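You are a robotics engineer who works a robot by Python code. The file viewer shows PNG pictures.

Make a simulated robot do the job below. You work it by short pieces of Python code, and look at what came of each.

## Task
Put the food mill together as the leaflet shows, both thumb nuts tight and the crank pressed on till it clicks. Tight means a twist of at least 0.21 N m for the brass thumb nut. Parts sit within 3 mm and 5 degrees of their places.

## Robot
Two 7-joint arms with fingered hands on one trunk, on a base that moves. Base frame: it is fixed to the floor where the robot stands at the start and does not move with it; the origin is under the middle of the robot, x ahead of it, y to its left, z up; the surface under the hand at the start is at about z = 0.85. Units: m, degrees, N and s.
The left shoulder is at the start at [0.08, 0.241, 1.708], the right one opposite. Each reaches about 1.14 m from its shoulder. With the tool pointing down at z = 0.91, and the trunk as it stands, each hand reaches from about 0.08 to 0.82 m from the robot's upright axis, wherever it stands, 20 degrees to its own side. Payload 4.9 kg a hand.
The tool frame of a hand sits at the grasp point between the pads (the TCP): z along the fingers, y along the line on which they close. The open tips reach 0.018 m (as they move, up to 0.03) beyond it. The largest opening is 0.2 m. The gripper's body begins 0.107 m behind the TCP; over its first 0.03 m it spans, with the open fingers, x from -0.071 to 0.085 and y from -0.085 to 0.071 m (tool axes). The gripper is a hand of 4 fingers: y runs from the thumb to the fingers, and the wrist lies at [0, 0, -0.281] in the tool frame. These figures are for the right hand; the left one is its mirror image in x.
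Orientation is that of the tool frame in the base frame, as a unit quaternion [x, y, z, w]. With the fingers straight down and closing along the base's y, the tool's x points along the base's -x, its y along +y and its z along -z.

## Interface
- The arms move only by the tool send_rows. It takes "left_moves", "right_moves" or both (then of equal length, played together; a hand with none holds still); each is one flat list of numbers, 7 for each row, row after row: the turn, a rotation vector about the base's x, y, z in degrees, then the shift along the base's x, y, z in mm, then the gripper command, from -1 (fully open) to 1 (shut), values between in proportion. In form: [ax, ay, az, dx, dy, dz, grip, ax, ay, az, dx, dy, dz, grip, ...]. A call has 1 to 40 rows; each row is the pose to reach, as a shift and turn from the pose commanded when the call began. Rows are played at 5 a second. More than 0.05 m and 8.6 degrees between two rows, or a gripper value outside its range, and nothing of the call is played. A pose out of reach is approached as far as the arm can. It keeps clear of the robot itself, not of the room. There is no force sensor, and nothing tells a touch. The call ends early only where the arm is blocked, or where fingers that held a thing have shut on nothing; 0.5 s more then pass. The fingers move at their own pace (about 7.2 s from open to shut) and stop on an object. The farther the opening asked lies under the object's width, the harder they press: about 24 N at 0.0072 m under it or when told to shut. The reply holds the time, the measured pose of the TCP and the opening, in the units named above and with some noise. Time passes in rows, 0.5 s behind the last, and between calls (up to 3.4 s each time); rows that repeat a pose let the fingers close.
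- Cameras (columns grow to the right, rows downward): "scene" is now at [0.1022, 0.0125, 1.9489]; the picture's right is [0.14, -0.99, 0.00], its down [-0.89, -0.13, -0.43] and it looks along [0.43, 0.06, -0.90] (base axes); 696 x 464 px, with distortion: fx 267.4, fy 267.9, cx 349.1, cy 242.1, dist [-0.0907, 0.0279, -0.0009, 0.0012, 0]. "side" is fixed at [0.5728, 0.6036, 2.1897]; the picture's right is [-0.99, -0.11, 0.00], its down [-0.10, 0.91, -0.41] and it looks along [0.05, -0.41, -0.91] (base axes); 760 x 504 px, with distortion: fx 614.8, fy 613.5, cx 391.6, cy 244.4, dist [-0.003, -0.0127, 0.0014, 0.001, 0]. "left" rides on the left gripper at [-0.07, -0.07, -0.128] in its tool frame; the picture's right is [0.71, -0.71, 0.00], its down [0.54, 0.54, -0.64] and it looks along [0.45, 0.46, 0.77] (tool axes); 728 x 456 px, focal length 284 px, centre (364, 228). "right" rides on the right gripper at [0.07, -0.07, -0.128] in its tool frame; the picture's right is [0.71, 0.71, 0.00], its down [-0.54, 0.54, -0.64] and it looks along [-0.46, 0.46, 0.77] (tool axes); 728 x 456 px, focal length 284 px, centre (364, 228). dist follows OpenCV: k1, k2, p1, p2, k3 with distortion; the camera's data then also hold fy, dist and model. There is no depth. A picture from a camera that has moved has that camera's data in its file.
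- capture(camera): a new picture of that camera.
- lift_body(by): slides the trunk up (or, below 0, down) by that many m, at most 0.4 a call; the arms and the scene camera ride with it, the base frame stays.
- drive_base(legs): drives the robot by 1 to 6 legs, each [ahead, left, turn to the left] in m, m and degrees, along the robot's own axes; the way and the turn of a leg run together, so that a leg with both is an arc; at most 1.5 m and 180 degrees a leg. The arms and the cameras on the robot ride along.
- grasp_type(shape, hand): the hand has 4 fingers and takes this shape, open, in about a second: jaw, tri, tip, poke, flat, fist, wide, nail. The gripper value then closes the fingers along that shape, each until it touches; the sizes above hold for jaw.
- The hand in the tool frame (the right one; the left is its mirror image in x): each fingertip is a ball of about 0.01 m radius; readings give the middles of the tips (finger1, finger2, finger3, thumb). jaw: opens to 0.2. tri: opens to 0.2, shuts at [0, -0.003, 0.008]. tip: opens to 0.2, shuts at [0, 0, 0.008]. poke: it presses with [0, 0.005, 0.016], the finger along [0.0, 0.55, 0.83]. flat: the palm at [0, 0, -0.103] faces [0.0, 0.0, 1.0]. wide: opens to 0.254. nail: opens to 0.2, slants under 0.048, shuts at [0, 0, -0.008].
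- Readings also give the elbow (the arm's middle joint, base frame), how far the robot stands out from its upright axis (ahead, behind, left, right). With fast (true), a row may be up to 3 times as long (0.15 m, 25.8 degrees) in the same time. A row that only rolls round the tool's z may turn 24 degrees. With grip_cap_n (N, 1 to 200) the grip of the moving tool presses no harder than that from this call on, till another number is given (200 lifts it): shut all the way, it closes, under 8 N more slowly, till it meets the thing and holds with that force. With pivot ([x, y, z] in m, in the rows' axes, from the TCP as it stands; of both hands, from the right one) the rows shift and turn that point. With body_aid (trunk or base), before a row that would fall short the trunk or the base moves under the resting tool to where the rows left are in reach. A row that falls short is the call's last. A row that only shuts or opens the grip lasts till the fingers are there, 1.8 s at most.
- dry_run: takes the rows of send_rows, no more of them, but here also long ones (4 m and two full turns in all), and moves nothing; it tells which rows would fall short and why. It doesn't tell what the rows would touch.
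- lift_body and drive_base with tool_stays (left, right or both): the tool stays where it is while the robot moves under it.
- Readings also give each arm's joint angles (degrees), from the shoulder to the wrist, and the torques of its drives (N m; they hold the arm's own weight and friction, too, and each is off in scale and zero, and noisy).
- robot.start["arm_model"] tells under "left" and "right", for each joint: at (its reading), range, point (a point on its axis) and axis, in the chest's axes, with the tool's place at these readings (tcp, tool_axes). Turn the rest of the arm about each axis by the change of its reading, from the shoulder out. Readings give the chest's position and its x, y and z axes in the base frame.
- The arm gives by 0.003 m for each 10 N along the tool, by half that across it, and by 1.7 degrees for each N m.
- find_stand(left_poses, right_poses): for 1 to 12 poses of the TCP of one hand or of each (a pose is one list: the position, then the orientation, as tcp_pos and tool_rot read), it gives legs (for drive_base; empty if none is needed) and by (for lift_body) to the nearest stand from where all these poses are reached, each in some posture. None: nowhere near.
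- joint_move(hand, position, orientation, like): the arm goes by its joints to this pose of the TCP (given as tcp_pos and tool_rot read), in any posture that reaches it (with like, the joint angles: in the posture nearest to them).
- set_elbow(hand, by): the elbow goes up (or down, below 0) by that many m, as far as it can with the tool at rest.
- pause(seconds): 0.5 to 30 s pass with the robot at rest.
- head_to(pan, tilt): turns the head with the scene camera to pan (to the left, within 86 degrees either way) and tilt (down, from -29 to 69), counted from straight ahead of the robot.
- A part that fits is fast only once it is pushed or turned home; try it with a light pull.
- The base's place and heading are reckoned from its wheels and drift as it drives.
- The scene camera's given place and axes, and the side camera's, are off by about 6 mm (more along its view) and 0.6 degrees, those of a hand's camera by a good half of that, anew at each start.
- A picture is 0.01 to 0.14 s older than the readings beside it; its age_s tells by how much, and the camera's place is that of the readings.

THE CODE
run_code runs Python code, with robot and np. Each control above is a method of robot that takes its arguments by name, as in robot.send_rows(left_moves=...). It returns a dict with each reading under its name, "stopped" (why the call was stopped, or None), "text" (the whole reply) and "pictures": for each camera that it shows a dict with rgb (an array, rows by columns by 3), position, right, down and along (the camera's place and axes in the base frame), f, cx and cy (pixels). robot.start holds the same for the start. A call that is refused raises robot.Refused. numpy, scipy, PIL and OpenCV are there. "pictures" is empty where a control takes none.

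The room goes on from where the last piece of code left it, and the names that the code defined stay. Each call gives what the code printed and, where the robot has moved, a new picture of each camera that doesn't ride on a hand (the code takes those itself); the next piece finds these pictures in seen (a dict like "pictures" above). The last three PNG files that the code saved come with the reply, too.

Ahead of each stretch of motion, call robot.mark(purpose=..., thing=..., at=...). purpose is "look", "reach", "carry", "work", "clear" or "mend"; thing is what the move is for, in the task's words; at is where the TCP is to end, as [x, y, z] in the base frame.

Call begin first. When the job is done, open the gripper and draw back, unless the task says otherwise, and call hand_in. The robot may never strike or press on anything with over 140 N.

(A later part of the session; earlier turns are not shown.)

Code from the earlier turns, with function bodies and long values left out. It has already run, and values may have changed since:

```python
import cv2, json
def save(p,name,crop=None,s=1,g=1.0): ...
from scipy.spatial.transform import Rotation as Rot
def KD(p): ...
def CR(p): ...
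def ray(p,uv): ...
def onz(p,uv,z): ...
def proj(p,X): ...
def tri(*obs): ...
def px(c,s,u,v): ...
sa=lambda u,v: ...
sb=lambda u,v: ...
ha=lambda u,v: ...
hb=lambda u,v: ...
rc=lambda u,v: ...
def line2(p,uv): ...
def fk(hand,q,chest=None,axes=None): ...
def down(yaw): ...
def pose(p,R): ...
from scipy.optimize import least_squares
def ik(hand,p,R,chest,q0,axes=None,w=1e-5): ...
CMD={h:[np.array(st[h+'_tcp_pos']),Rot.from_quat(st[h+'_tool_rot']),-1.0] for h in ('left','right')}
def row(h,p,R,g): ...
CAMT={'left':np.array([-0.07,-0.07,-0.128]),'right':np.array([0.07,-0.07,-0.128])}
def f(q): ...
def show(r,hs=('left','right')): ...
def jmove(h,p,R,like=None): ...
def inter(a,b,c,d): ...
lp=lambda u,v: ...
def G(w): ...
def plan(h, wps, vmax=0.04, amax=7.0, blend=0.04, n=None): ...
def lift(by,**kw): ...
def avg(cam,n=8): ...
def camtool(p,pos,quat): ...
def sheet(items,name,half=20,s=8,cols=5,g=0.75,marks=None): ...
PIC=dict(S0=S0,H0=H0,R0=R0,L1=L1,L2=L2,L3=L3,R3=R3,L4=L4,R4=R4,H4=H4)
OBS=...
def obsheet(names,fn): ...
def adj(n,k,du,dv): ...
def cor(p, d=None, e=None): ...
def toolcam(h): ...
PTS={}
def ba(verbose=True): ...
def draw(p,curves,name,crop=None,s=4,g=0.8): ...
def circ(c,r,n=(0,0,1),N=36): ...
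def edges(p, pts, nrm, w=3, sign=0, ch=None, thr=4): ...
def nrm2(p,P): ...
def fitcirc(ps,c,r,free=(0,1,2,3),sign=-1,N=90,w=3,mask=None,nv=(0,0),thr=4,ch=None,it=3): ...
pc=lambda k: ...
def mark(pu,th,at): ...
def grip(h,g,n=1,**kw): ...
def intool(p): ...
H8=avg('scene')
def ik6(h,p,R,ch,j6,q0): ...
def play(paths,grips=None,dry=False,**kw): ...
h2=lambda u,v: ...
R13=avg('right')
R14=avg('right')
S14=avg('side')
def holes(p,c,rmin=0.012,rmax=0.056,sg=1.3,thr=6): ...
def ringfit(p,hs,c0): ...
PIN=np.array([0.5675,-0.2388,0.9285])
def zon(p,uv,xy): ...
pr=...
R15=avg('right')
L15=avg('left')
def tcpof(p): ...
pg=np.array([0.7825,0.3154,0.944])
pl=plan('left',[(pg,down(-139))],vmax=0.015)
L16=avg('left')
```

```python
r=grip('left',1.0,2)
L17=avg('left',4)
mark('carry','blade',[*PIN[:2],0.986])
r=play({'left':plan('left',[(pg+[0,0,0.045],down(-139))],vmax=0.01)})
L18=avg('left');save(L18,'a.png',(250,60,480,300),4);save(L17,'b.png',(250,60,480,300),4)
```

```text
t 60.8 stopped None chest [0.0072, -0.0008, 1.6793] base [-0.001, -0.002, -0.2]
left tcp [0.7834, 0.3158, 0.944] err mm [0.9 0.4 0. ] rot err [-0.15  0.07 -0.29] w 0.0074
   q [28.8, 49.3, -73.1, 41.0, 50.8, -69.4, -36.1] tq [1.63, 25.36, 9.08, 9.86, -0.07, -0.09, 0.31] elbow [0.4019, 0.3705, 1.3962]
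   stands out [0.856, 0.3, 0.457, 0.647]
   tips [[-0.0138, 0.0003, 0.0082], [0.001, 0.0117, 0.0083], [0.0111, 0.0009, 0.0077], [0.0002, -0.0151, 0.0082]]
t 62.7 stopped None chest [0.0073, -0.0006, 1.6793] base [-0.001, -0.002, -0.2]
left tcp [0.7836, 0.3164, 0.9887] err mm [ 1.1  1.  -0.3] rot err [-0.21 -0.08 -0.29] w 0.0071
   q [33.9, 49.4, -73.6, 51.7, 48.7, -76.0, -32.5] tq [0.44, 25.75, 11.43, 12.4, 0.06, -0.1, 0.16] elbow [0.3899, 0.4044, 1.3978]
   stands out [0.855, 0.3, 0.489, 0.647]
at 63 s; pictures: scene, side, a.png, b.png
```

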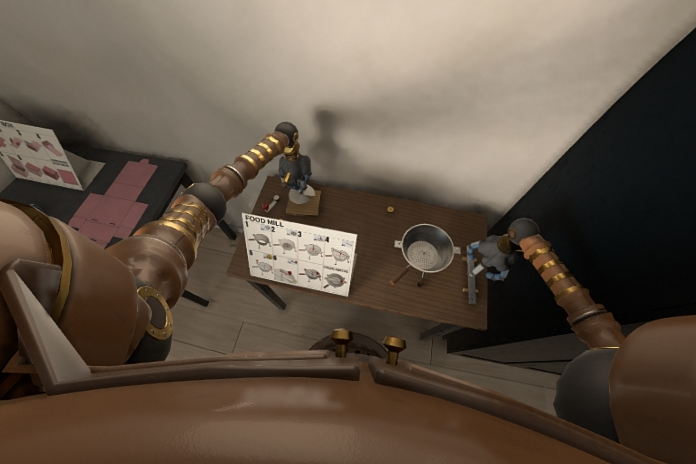

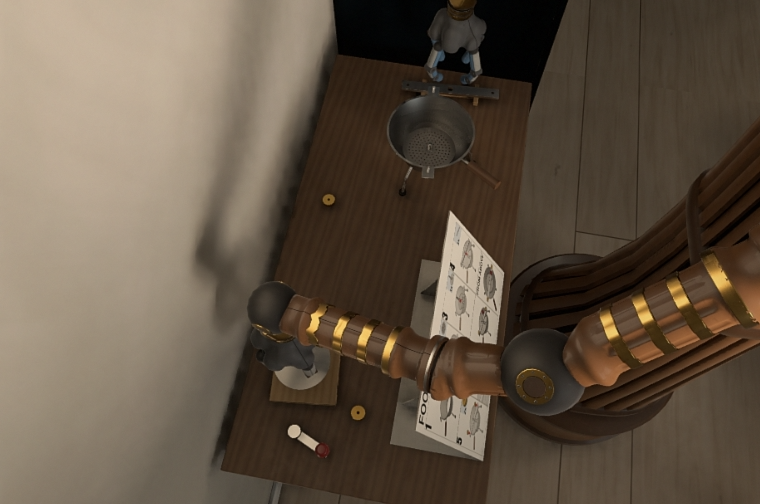

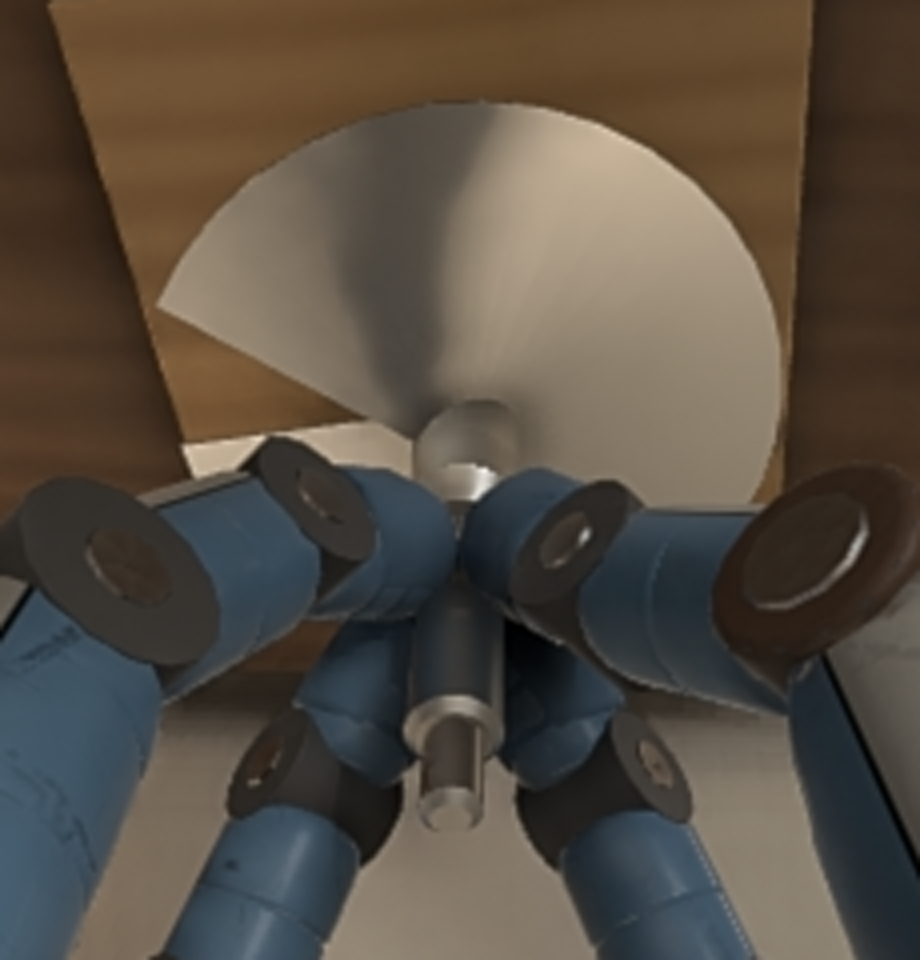

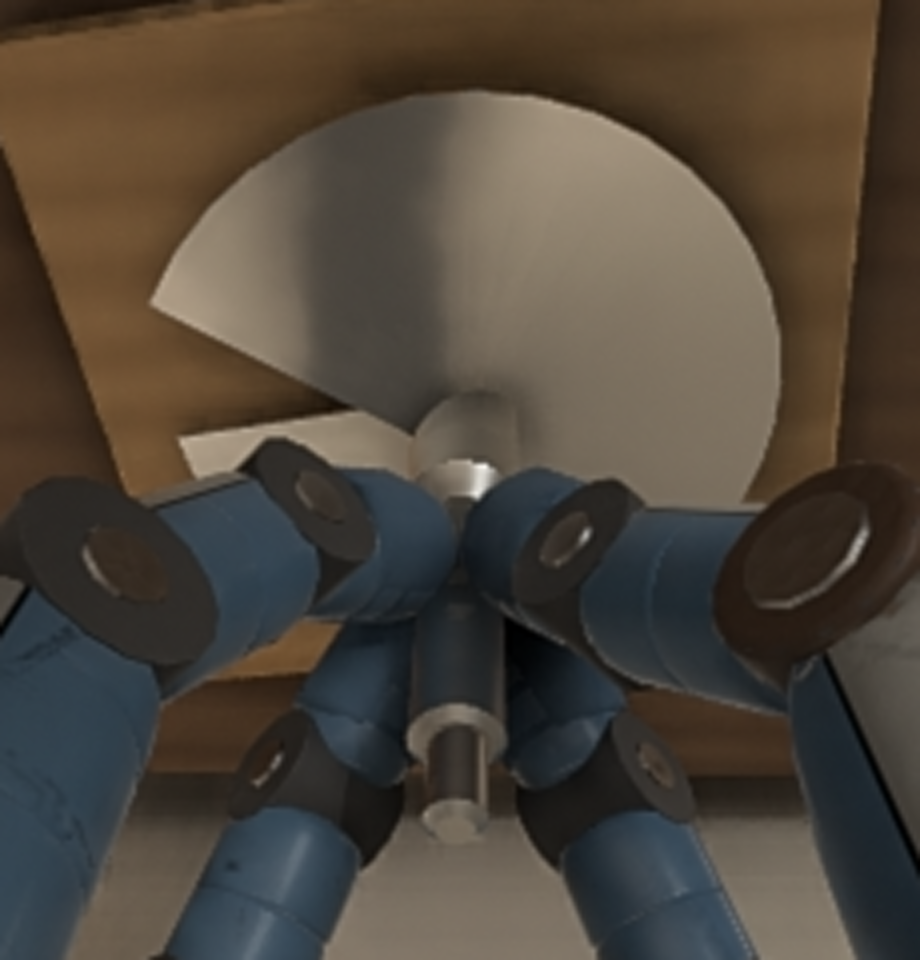

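```python
# blade model: origin at hub bottom, x toward low edge
BO=np.r_[PTS['shaft'][:2],0.8655];aA=np.arctan2(*(PTS['tipA']-BO)[1::-1]);RB0=Rot.from_euler('z',aA)
BM={k:RB0.inv().apply(PTS[k]-BO) for k in ('shaft','tipA','tipB')};print(BM)
aB=np.arctan2(BM['tipB'][1],BM['tipB'][0])%(2*np.pi)
th=np.linspace(0,aB,100);HEL=np.c_[0.0594*np.cos(th),0.0594*np.sin(th),BM['tipA'][2]+(BM['tipB'][2]-BM['tipA'][2])*th/aB]
def fitblade(views,o,R,w=3,verbose=True):
    x=np.r_[o,0,0,0.]
    T=lambda x,P:(Rot.from_rotvec(x[3:])*R).apply(P)+x[:3]
    def fp(x): return np.concatenate([(proj(p,T(x,BM[k]))[0]-uv)*2 for p,d in views for k,uv in d.items()]+[np.zeros(0)])
    x0=x.copy();x=least_squares(lambda x:np.r_[fp(x),(x-x0)*[200,200,500,10,10,10]],x,x_scale=1e-3).x
    for it in range(3):
        E=[]
        for p,d in views:
            P=T(x,HEL);n=nrm2(p,P);uv,ok=edges(p,P,n,w if it==0 else 1.8,0,[0,0,1],3);ok[[0,1,-2,-1]]=False;E.append((uv,ok,n))
        f=lambda x:np.concatenate([fp(x)]+[((proj(p,T(x,HEL))-uv)*n).sum(1)[ok] for (p,_),(uv,ok,n) in zip(views,E)])
        s=least_squares(f,x,loss='soft_l1',f_scale=0.3,x_scale=1e-3);x=s.x
    Rn=Rot.from_rotvec(x[3:])*R
    if verbose: print('blade o',x[:3],'axis',Rn.apply([0,0,1]),'xdir',np.degrees(np.arctan2(*Rn.apply([1,0,0])[1::-1])).round(1),'top',T(x,BM['shaft']),'pt res',(fp(x)/2).round(1),'mad',np.median(np.abs(s.fun)).round(2))
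    return x[:3],Rn
c4=lambda u,v:px((250,60),4,u,v)
o,Rb=fitblade([(cor(L16),dict(shaft=c4(456,816),tipB=c4(151,282)))],BO,RB0)
o,Rb=fitblade([(cor(L18),dict(shaft=c4(451,818),tipB=c4(155,305),tipA=c4(181,446)))],BO+[0,0,0.045],RB0)
tp,tR=tcpof(L18);ob=tR.inv().apply(o-tp);Rbt=tR.inv()*Rb;print('in tool',ob,Rbt.apply([0,0,1]))
tg=np.r_[PIN[:2]-(o-tp)[:2],1.03]
pl=plan('left',[([0.775,0.29,1.10],down(-139)),([0.70,-0.02,1.105],down(-139)),([*tg[:2],1.105],down(-139)),(tg,down(-139))],vmax=0.03,blend=0.035)
play({'left':pl},dry=True)
```

```text
{'shaft': array([0.    , 0.    , 0.1151]), 'tipA': array([ 0.0595, -0.    ,  0.0024]), 'tipB': array([ 0.0466, -0.0372,  0.0283])}
blade o [0.7808 0.3168 0.8641] axis [0.0182 0.0093 0.9998] xdir -86.7 top [0.7829 0.3178 0.9791] pt res [ 1.8 -3.9 -0.5 -0.1] mad 0.24
blade o [0.7848 0.3167 0.9117] axis [-0.0268 -0.0134  0.9996] xdir -85.2 top [0.7817 0.3151 1.0267] pt res [ 0.2 -1.5 -0.4  0.1 -0.1 -0.6] mad 0.4
in tool [0.0019 0.0004 0.0777] [-0.0294 -0.0028 -0.9996]
33 rows: every row is in reach
left fingertips at the last pose, as now bent (base frame): [[0.556, -0.249, 1.021], [0.573, -0.248, 1.022], [0.575, -0.231, 1.023], [0.556, -0.229, 1.022]]
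at 63 s; pictures: scene, side
```

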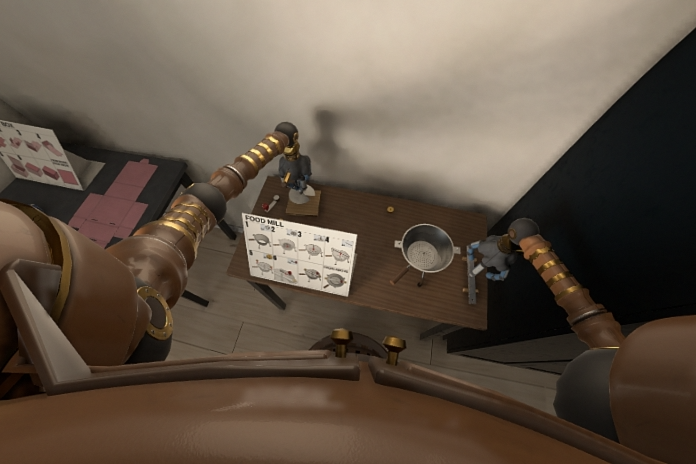

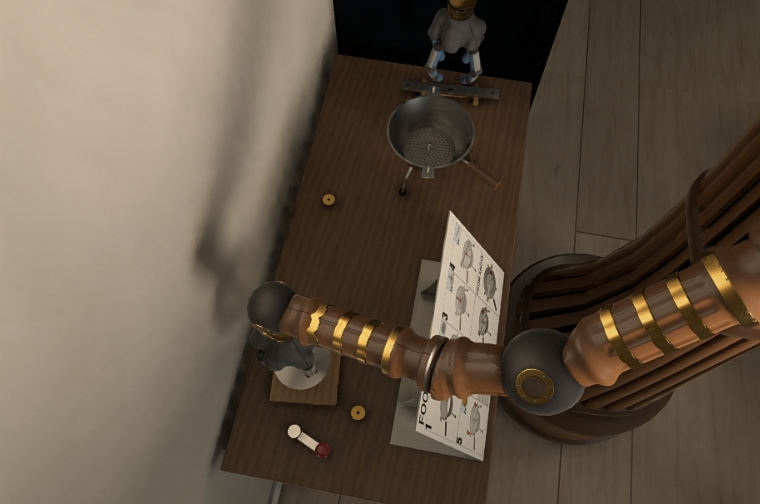

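```python
PIC['L16']=L16;OBS['shaft']['L16']=c4(456,816);OBS['tipB']['L16']=c4(151,282);OBS['b1']['L16']=c4(192,681)
ba(['shaft','tipA','tipB','b1','studL','studR'])
BO=np.r_[PTS['shaft'][:2],0.8655]
Pw=RB0.apply(HEL[::2])+BO;ax=[circ(BO+[0,0,z],r_,N=16) for z,r_ in ((0.115,0.0025),(0.098,0.006),(0.04,0.009))]
draw(pc('L16'),[Pw]+ax,'a.png',(270,65,460,280),5);draw(pc('L4'),[Pw]+ax,'b.png',(295,45,410,165),8);draw(pc('R3'),[Pw]+ax,'c.png',(520,0,650,115),8)
```

```text
left [-0.27 -0.13 -5.79  0.01 -0.16 -0.2 ] sd [0.5  0.48 1.05 0.1  0.1  0.09]
right [-0.    2.01  1.68 -0.16  0.15  0.23] sd [0.46 0.47 0.86 0.09 0.09 0.08]
scene [ 0.21  0.9  -3.26 -0.21  0.38 -0.05] sd [2.95 2.78 1.93 0.16 0.16 0.11]
side [-2.19 -0.09 12.3   0.06  0.46  0.18] sd [3.5  2.92 1.89 0.12 0.14 0.08]
shaft [0.7821 0.3163 0.9814] [0.8 0.5 0.9] {'S0': 0.6, 'R0': 0.3, 'L4': 0.1, 'R3': 0.4, 'L3': 0.4, 'L2': 0.4, 'L15': 0.3, 'L16': 0.5}
tipA [0.7842 0.257  0.8685] [0.8 0.5 1.3] {'S0': 0.1, 'L4': 0.1, 'R3': 0.3, 'L3': 0.4, 'L2': 0.1, 'L15': 0.4}
tipB [0.7466 0.2686 0.8944] [0.7 0.5 1.2] {'S0': 0.2, 'L4': 0.1, 'R3': 0.1, 'L3': 0.4, 'L2': 0.4, 'L15': 0.1, 'L16': 0.2}
b1 [0.8539 0.2459 0.8675] [0.8 0.5 1.1] {'S0': 0.2, 'H0': 0.4, 'R0': 0.4, 'R3': 0.5, 'L3': 0.1, 'L2': 0.3, 'R4': 0.2, 'R8': 0.1, 'R9': 0.1, 'L16': 0.4}
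studL [ 0.5642 -0.1253  1.004 ] [0.5 0.5 0.9] {'S0': 0.0, 'H0': 0.3, 'R0': 0.6, 'R8': 0.2, 'R9': 0.3, 'R11': 0.1}
studR [ 0.569  -0.3499  1.0049] [0.5 0.6 0.8] {'S0': 0.7, 'H0': 0.4, 'R9': 0.9, 'R11': 0.4, 'R15': 0.3}
at 63 s; pictures: a.png, b.png, c.png
```

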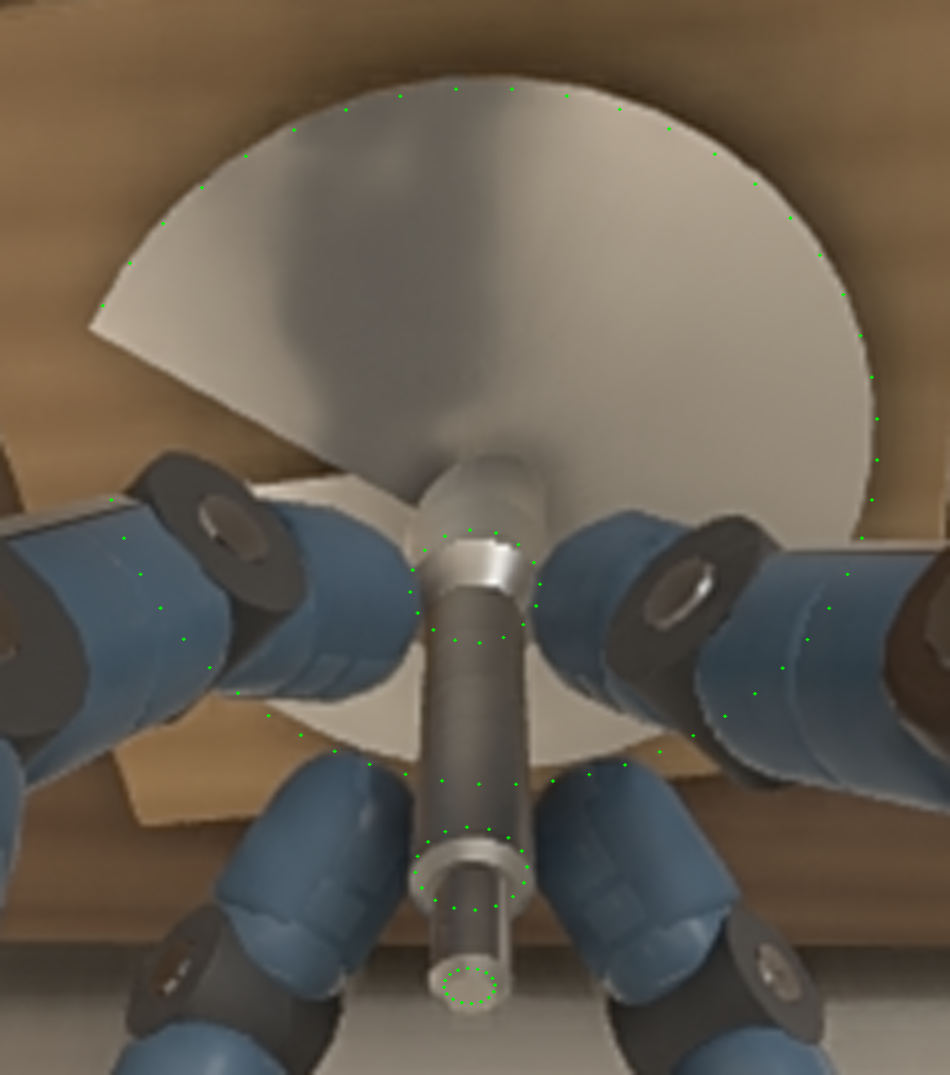

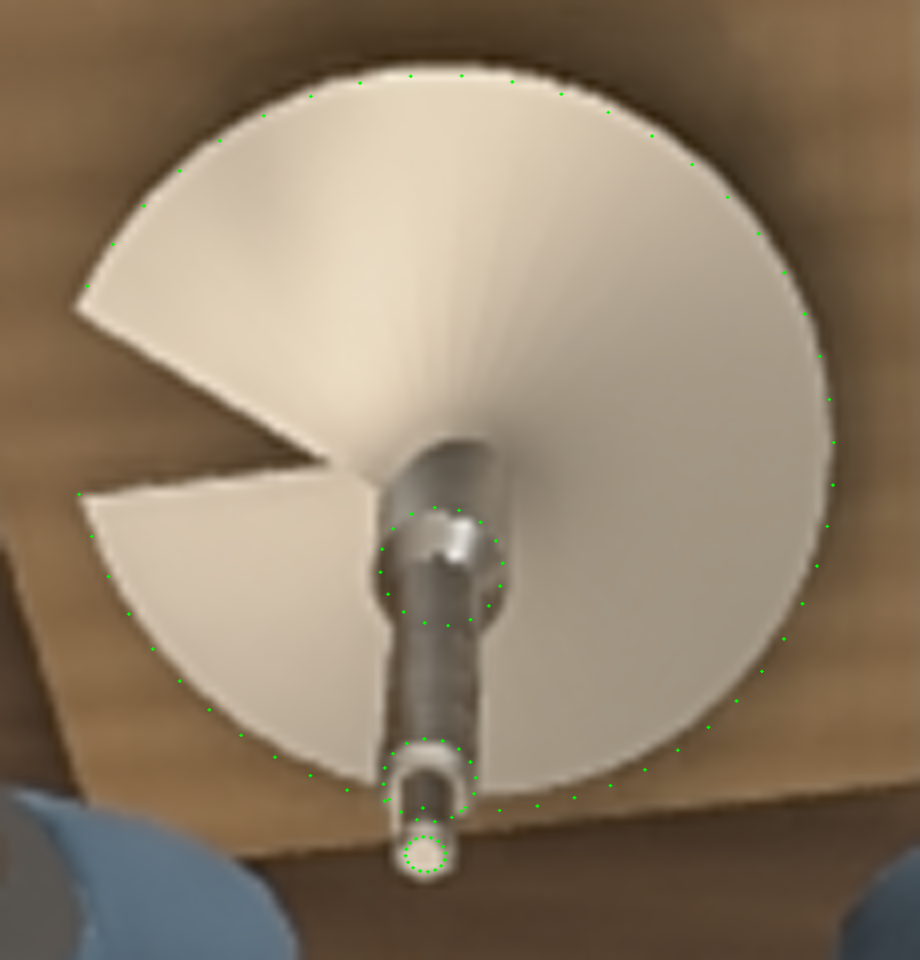

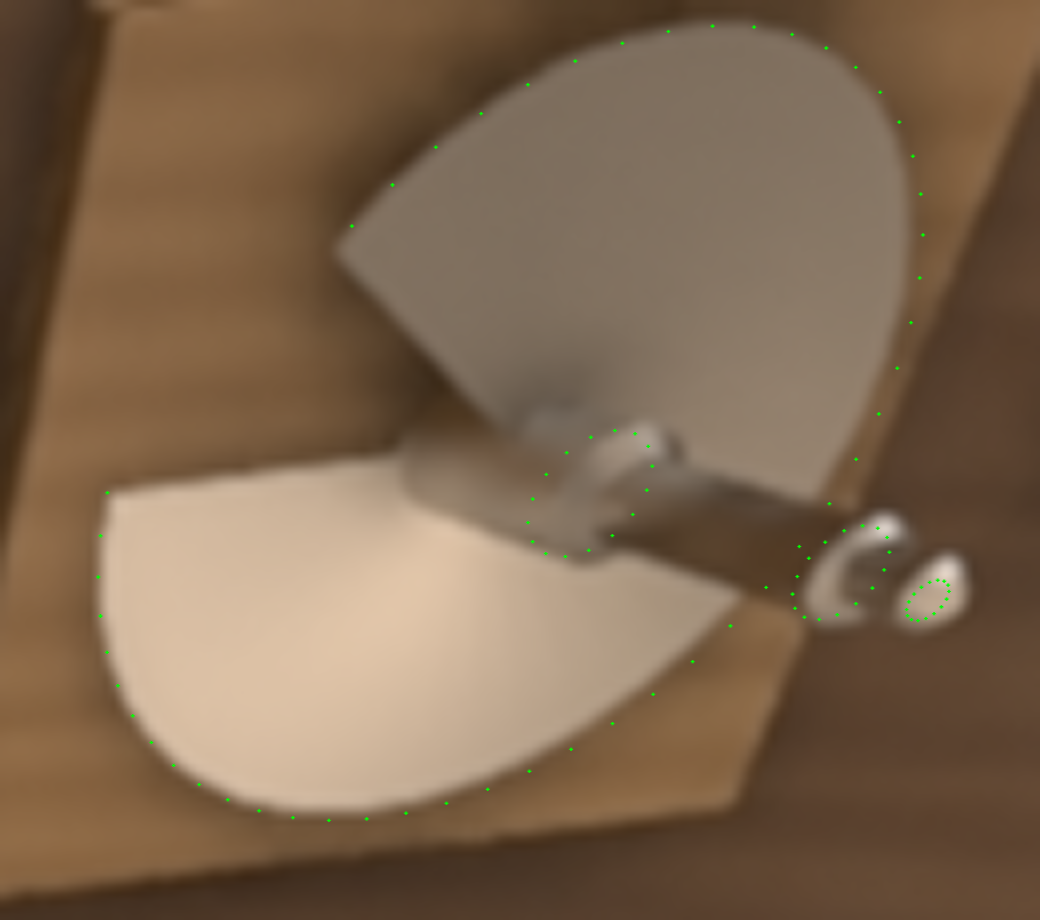

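```python
BO=np.r_[PTS['shaft'][:2],0.8665];aA=np.arctan2(*(PTS['tipA']-BO)[1::-1]);RB0=Rot.from_euler('z',aA)
BM={k:RB0.inv().apply(PTS[k]-BO) for k in ('shaft','tipA','tipB')}
aB=np.arctan2(BM['tipB'][1],BM['tipB'][0])%(2*np.pi);th=np.linspace(0,aB,100)
hel=lambda y:np.c_[y[4]+y[0]*np.cos(th),y[5]+y[0]*np.sin(th),y[1]+(y[2]-y[1])*(th/aB)**y[3]]
y=np.array([0.0595,0.002,0.028,1.7,0,0]);ps=[pc(k) for k in ('L16','L15','L4','L3','L2','R3','S0')]
for it in range(3):
    E=[]
    for p in ps:
        P=RB0.apply(hel(y))+BO;n=nrm2(p,P);uv,ok=edges(p,P,n,2.0,-1,[0,0,1],3);ok[[0,1,-2,-1]]=False;E.append((uv,ok,n))
    s=least_squares(lambda y:np.concatenate([((proj(p,RB0.apply(hel(y))+BO)-uv)*n).sum(1)[ok] for p,(uv,ok,n) in zip(ps,E)]),y,loss='cauchy',f_scale=0.3,x_scale=[1e-3,1e-3,1e-3,.1,1e-3,1e-3]);y=s.x
print(y,np.median(np.abs(s.fun)));HEL=hel(y)
o,Rb=fitblade([(cor(L16),dict(shaft=c4(456,816),tipB=c4(151,282)))],BO,RB0)
o,Rb=fitblade([(cor(L18),dict(shaft=c4(451,818),tipB=c4(155,305),tipA=c4(181,446)))],BO+[0,0,0.045],RB0)
tp,tR=tcpof(L18);ob=tR.inv().apply(o-tp);Rbt=tR.inv()*Rb;print('in tool',ob,Rbt.apply([0,0,1]),o-tp)
```

```text
[ 0.0592  0.0018  0.0273  1.592  -0.0001 -0.0006] 0.10304571485615421
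blade o [0.7818 0.3169 0.8673] axis [0.0028 0.0003 1.    ] xdir -88.1 top [0.7821 0.3169 0.9823] pt res [ 0.  -0.1 -0.1 -0. ] mad 0.11
blade o [0.7858 0.3165 0.9127] axis [-0.0365 -0.0143  0.9992] xdir -86.1 top [0.7816 0.3149 1.0276] pt res [-0.  -0.   0.2  0.2 -0.3 -0. ] mad 0.2
in tool [0.0026 0.0012 0.0767] [-0.0373 -0.0085 -0.9993] [ 0.003   0.0005 -0.0767]
at 63 s; pictures: none, as the robot has not moved
```

```python
RBT=Rot.from_euler('z',-88.6,degrees=True)
Rh=RBT*Rbt.inv();tg=np.r_[PIN[:2],0.941]-Rh.apply(ob);print(tg,(Rh*down(-139).inv()).as_rotvec(degrees=True))
pl=plan('left',[([0.775,0.29,1.10],down(-139)),([0.70,-0.02,1.108],Rh),([*tg[:2],1.108],Rh),(tg,Rh)],vmax=0.03,blend=0.035)
r=play({'left':pl})
L19=avg('left');S19=avg('side');H19=avg('scene');R19=avg('right');save(L19,'a.png',None,2);save(L19,'b.png',(250,60,480,300),4)
```

```text
[ 0.5674 -0.2382  1.0177] [-0.9889  1.9591 -2.771 ]
t 70.6 stopped None chest [0.0073, -0.0056, 1.6793] base [-0.001, -0.002, -0.2]
left tcp [0.5665, -0.2371, 1.0167] err mm [-0.9  1.1 -1. ] rot err [-0.07  0.22 -0.27] w 0.0073
   q [-11.0, 46.4, -71.7, 62.3, 46.0, -82.7, 16.7] tq [1.35, 23.01, 11.37, 14.08, 0.09, -0.27, 0.27] elbow [0.4016, 0.138, 1.3806]
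   stands out [0.643, 0.3, 0.328, 0.65]
at 71 s; pictures: scene, side, a.png, b.png
```

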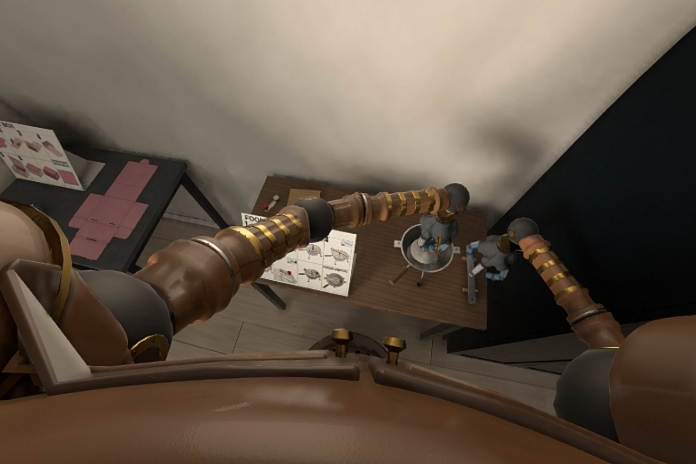

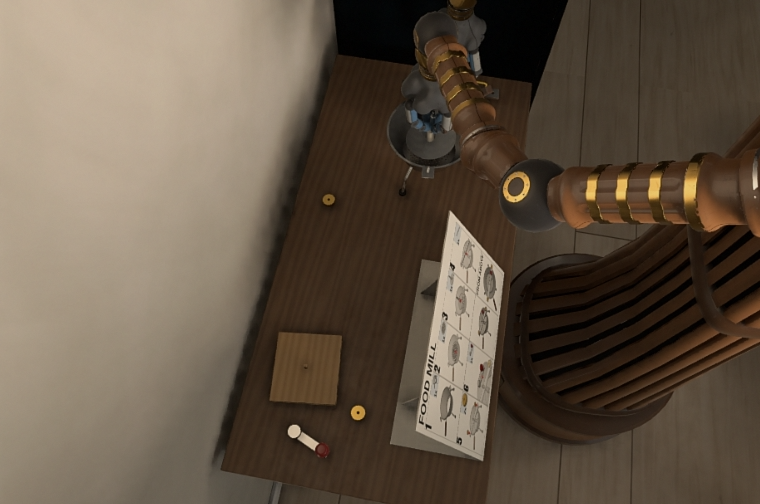

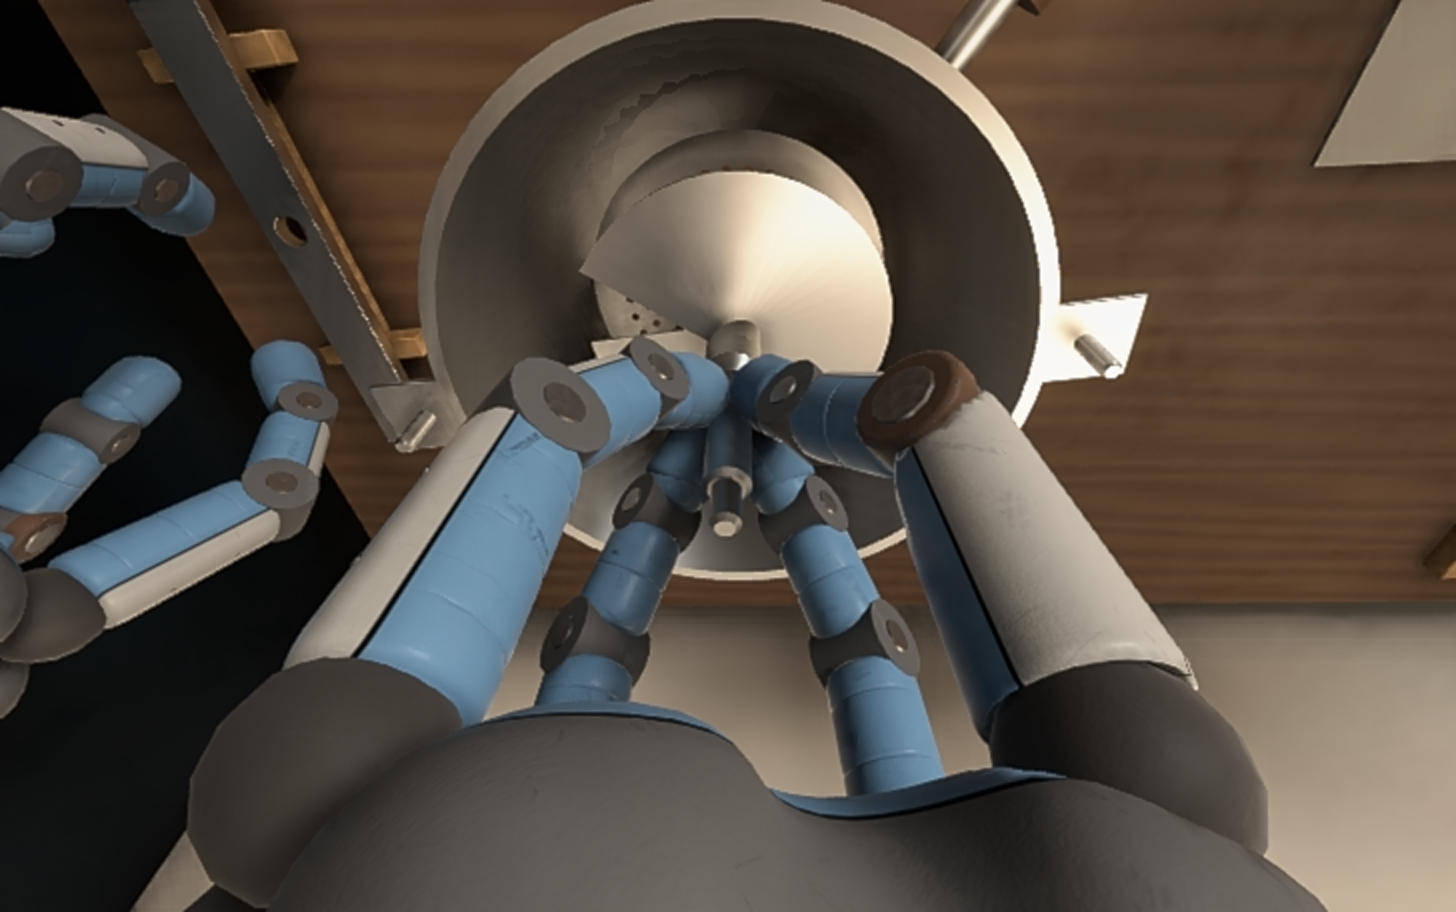

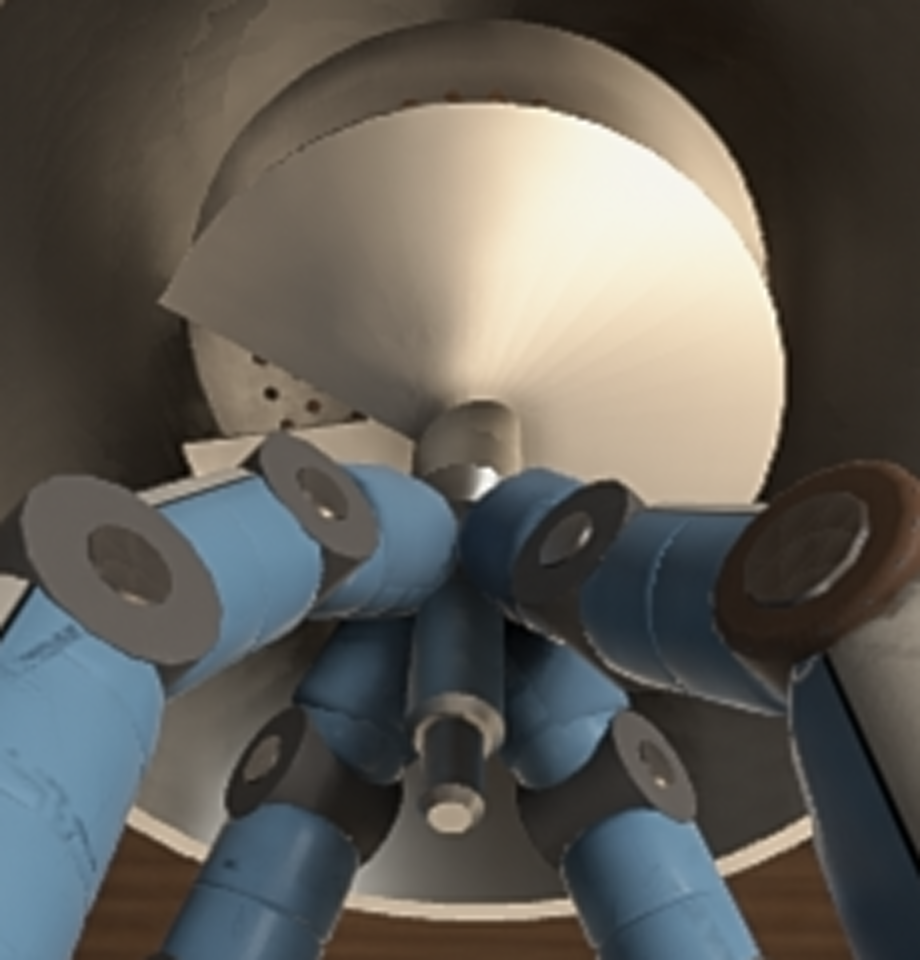

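```python
PIC['L19']=L19
OBS['studL']['L19']=h2(1113,372);OBS['studR']['L19']=h2(402,447);OBS['tab2']['L19']=h2(1148,294);OBS['barC']['L19']=h2(290,231);OBS['tab4']['L19']=h2(369,391)
OBS['stand']=dict(L19=h2(1314,167),R14=h2(1264,161),R9=h2(1271,147),R0=rc(664,339)[1])
OBS['pin2']=dict(R14=h2(725.3,277.5),R13=px((230,60),4,533,640),S14=px((380,85),9,447,537));PIC.update(R13=R13,S14=S14)
sheet([(PIC[k],uv,f'{n} {k}') for n in OBS for k,uv in OBS[n].items() if k in('L19','R15') or n in('stand',)],'a.png',half=14,s=8,cols=6)
ba(['studL','studR','tab2','tab4','barC','stand','pin2'])
p=pc('L19')
xdd=fitcirc([p],[*PIN[:2],0.9065],0.0642,free=(0,1),w=2.5,mask=lambda j,P,uv:(uv[:,1]<120)|((uv[:,0]<310)&(uv[:,1]>141)&(uv[:,1]<168)))
xrr=fitcirc([p],[*PIN[:2],0.986],0.1036,free=(0,1,3),w=4)
o,Rb=fitblade([(p,dict(shaft=c4(450,818),tipB=c4(158,303),tipA=c4(183,444)))],np.r_[PIN[:2],0.941],RBT)
draw(p,[Rb.apply(HEL[::2])+o,(circ(xdd[:3],0.0642),(255,0,0))],'b.png',(250,60,480,300),4)
```

```text
left [-0.16 -0.33 -6.94 -0.06 -0.16 -0.16] sd [0.44 0.44 0.92 0.09 0.08 0.07]
right [-0.44  2.07  1.75 -0.13  0.23  0.22] sd [0.4  0.43 0.83 0.09 0.08 0.07]
scene [ 0.98  0.41 -4.21 -0.24  0.33 -0.06] sd [2.96 2.77 1.87 0.16 0.16 0.11]
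side [-2.17 -0.73 11.44  0.04  0.47  0.12] sd [3.47 2.86 1.77 0.12 0.14 0.08]
tab2 [ 0.55   -0.1102  0.9844] [0.5 0.5 0.9] {'S0': 0.5, 'H0': 0.1, 'R0': 0.4, 'R9': 0.4, 'R11': 0.2, 'L19': 0.1}
studL [ 0.5643 -0.1257  1.0039] [0.5 0.4 0.9] {'S0': 0.0, 'H0': 0.4, 'R0': 0.5, 'R8': 0.2, 'R9': 0.3, 'R11': 0.1, 'L19': 0.1}
studR [ 0.5691 -0.35    1.0048] [0.5 0.5 0.8] {'S0': 0.7, 'H0': 0.4, 'R9': 1.1, 'R11': 0.3, 'R15': 0.2, 'L19': 0.3}
tab4 [ 0.5565 -0.3659  0.9854] [0.7 0.9 1. ] {'R9': 0.9, 'R11': 0.1, 'L19': 0.8}
barC [ 0.5258 -0.4534  0.8735] [0.5 0.6 0.9] {'S0': 0.2, 'R9': 0.4, 'R11': 0.2, 'H8': 0.1, 'R15': 0.1, 'L19': 0.1}
stand [0.558  0.0353 0.8515] [0.7 1.3 1.8] {'L19': 0.2, 'R14': 0.3, 'R9': 0.1, 'R0': 0.3}
pin2 [ 0.5672 -0.2375  0.9286] [0.9 0.5 1.6] {'R14': 0.3, 'R13': 0.1, 'S14': 0.5}
  circ [ 0.5673 -0.2368  0.9065  0.0642  0.      0.    ] n [33] mad 0.42
  circ [ 0.5664 -0.2382  0.986   0.1028  0.      0.    ] n [52] mad 0.1
blade o [ 0.5661 -0.2389  0.9425] axis [-0.0139 -0.0003  0.9999] xdir -89.6 top [ 0.5645 -0.2389  1.0575] pt res [-0.  -0.1  0.  -0.1 -1.   0.6] mad 0.29
at 71 s; pictures: a.png, b.png
```

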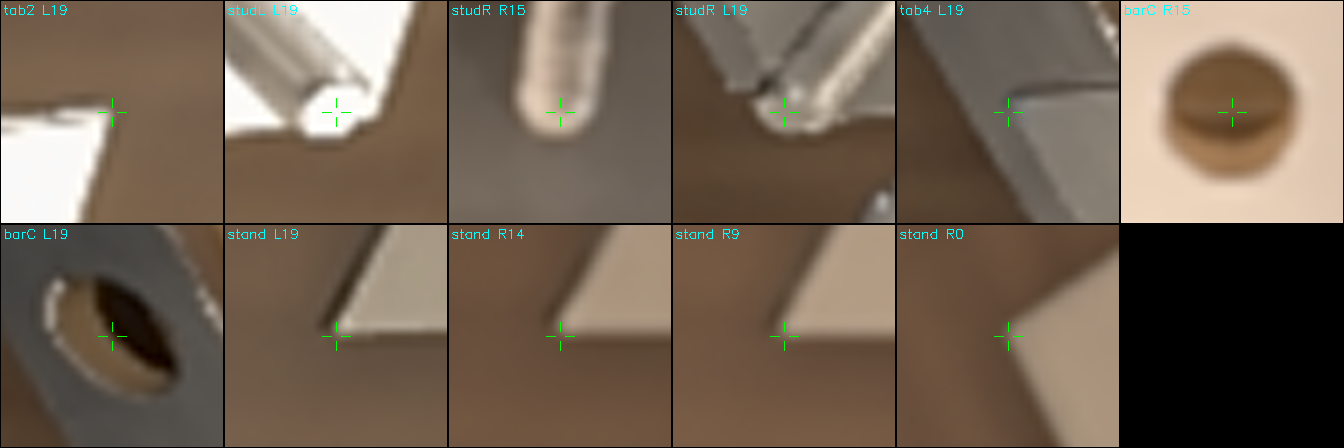

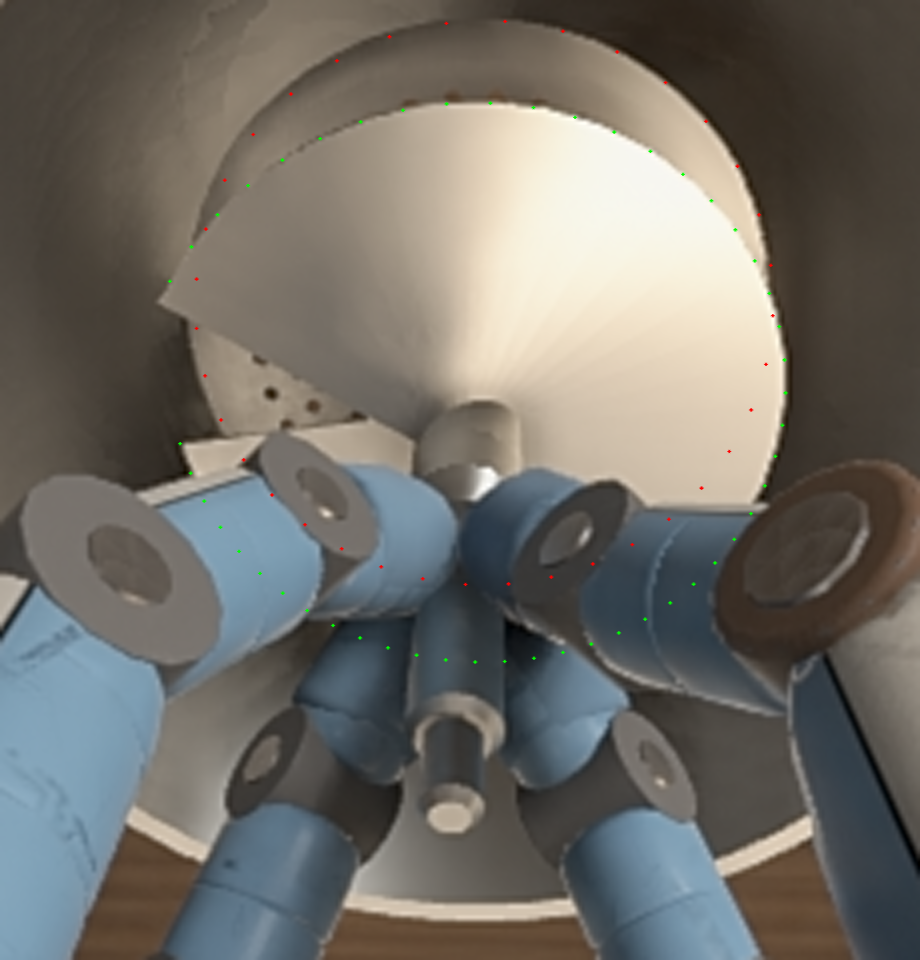

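```python
PIN=np.array([0.5669,-0.2378,0.9288])
Rh=Rot.from_euler('z',0.8,degrees=True)*CMD['left'][1]
tg=CMD['left'][0]+[0.0005,0.001,-0.020]
r=play({'left':plan('left',[(tg+[0,0,0.013],Rh),(tg,Rh)],vmax=0.004,blend=0.003)})
L20=avg('left');save(L20,'a.png',(250,60,480,300),4);print(tcpof(L20)[0]-CMD['left'][0])
def track(p0,p1,uv,half=7,srch=8):
    g0=np.asarray(p0['rgb'],np.float32).mean(2);g1=np.asarray(p1['rgb'],np.float32).mean(2)
    T=cv2.getRectSubPix(g0,(2*half+1,2*half+1),tuple(map(float,uv)));I=cv2.getRectSubPix(g1,(2*(half+srch)+1,)*2,tuple(map(float,uv)))
    m=cv2.matchTemplate(I,T,cv2.TM_CCOEFF_NORMED);m=cv2.resize(m,None,fx=11,fy=11,interpolation=cv2.INTER_CUBIC);v,u=np.unravel_index(m.argmax(),m.shape)
    return (uv[0]+(u-5)/11-srch,uv[1]+(v-5)/11-srch)
bd=dict(shaft=c4(450,818),tipB=c4(158,303),tipA=c4(183,444))
bd20={k:track(L19,L20,v) for k,v in bd.items()};print({k:np.subtract(bd20[k],bd[k]).round(1) for k in bd})
o,Rb=fitblade([(cor(L20),bd20)],np.r_[PIN[:2],0.9225],RBT)
```

```text
t 72.8 stopped None chest [0.0073, -0.0055, 1.6793] base [-0.001, -0.002, -0.2]
left tcp [0.5672, -0.2376, 0.9982] err mm [-0.7 -0.4  0.5] rot err [-0.02  0.11 -0.49] w 0.0073
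   q [-12.1, 45.7, -71.4, 59.4, 45.6, -80.5, 16.0] tq [0.4, 22.99, 10.89, 14.04, 0.19, -0.28, 0.29] elbow [0.3969, 0.1355, 1.378]
   stands out [0.643, 0.3, 0.329, 0.65]
[-0.0007 -0.0007  0.0005]
{'shaft': array([ 0.5, -0.5]), 'tipB': array([-8.4,  0.2]), 'tipA': array([-0.3,  0.9])}
blade o [ 0.5577 -0.2384  0.9266] axis [0.0109 0.0106 0.9999] xdir -81.4 top [ 0.5589 -0.2372  1.0415] pt res [-0.1 -5.1 -0.8 -0.1 -1.7  0.1] mad 0.73
at 73 s; pictures: scene, side, a.png
```

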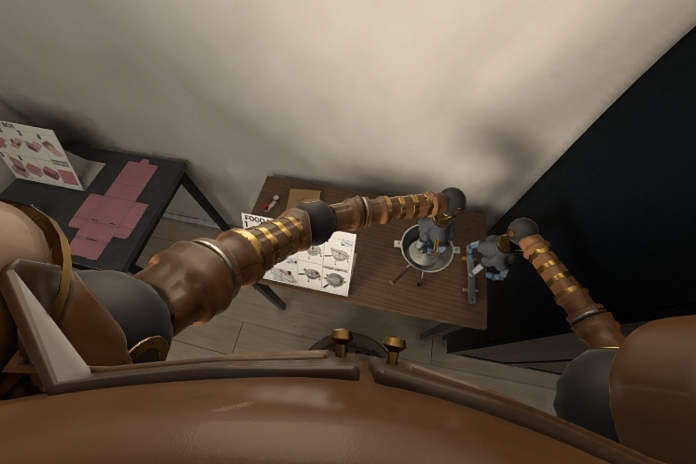

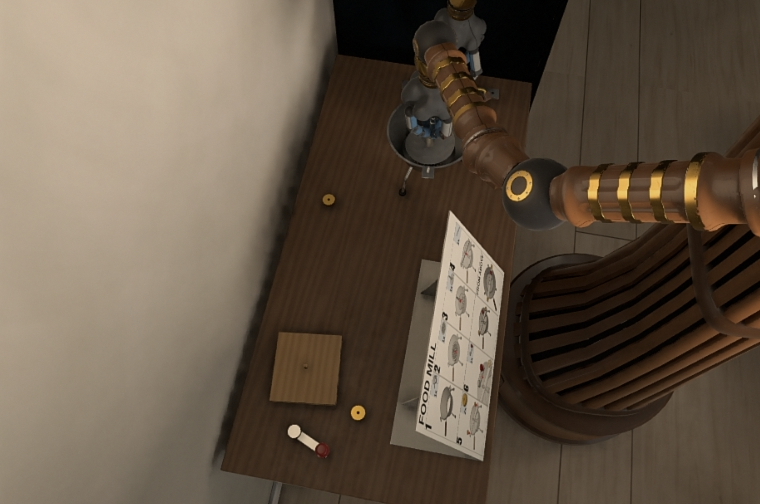

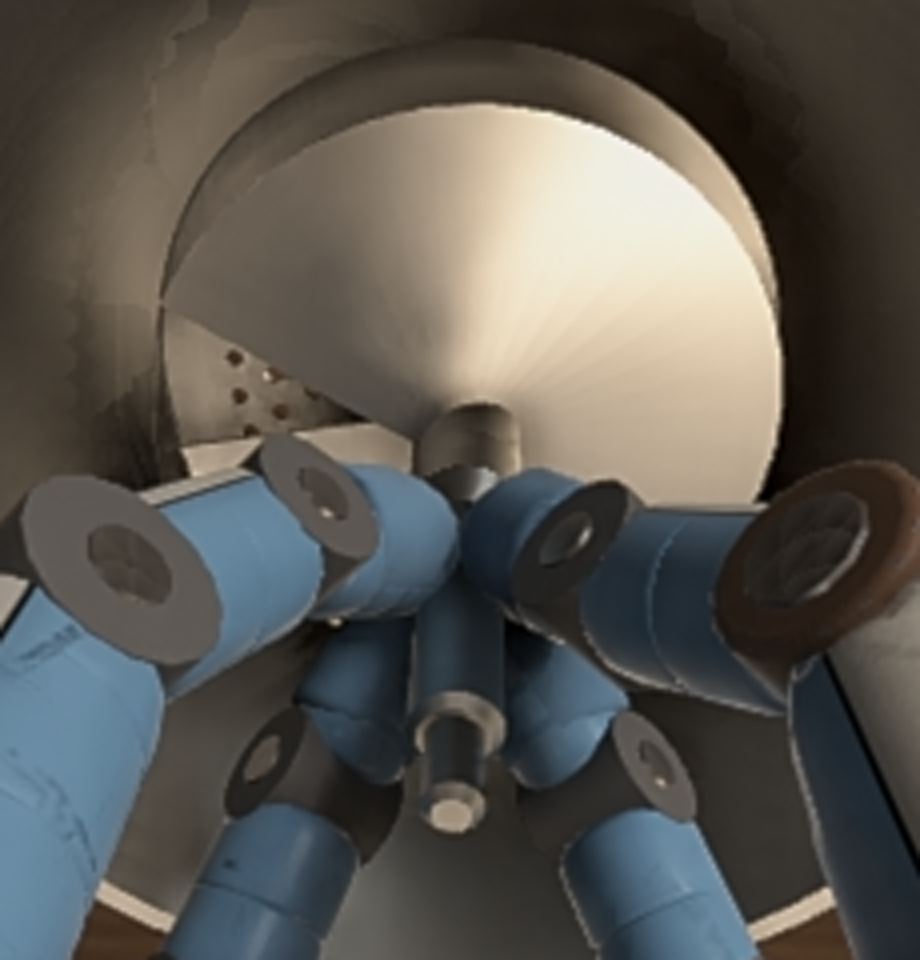

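```python
tg=CMD['left'][0]+[0.0006,0.0003,-0.0175]
r=play({'left':plan('left',[(tg,Rh)],vmax=0.004)})
L21=avg('left');save(L21,'a.png',(250,60,480,300),4);print(tcpof(L21)[0]-CMD['left'][0],r['left_fingertips'])
bd21={k:track(L20,L21,bd20[k],srch=4) for k in ('shaft','tipA')};print({k:np.subtract(bd21[k],bd[k]).round(1) for k in bd21})
o,Rb=fitblade([(cor(L21),bd21)],np.r_[PIN[:2],0.9075],RBT)
```

```text
t 74.7 stopped None chest [0.0059, -0.0046, 1.6787] base [-0.001, -0.002, -0.2]
left tcp [0.5693, -0.2368, 0.9848] err mm [0.8 0.1 4.6] rot err [-0.06  0.22 -0.49] w 0.0074
   q [-13.3, 45.6, -70.8, 56.5, 45.8, -78.7, 14.7] tq [2.08, 19.47, 8.6, 8.28, -0.25, 0.06, 0.22] elbow [0.388, 0.1308, 1.3776]
   stands out [0.645, 0.3, 0.331, 0.649]
[-0.0002 -0.0003  0.0052] [[-0.0134, -0.0006, 0.0086], [0.0002, 0.0112, 0.0079], [0.0119, -0.0001, 0.0068], [0.0002, -0.0151, 0.0082]]
{'shaft': array([-0.1,  1.1]), 'tipA': array([0.2, 0.1])}
blade o [ 0.567  -0.2374  0.91  ] axis [ 0.0097 -0.0023  0.9999] xdir -88.2 top [ 0.5681 -0.2376  1.0249] pt res [-0.1 -0.  -0.5  0.1] mad 0.2
at 75 s; pictures: scene, side, a.png
```

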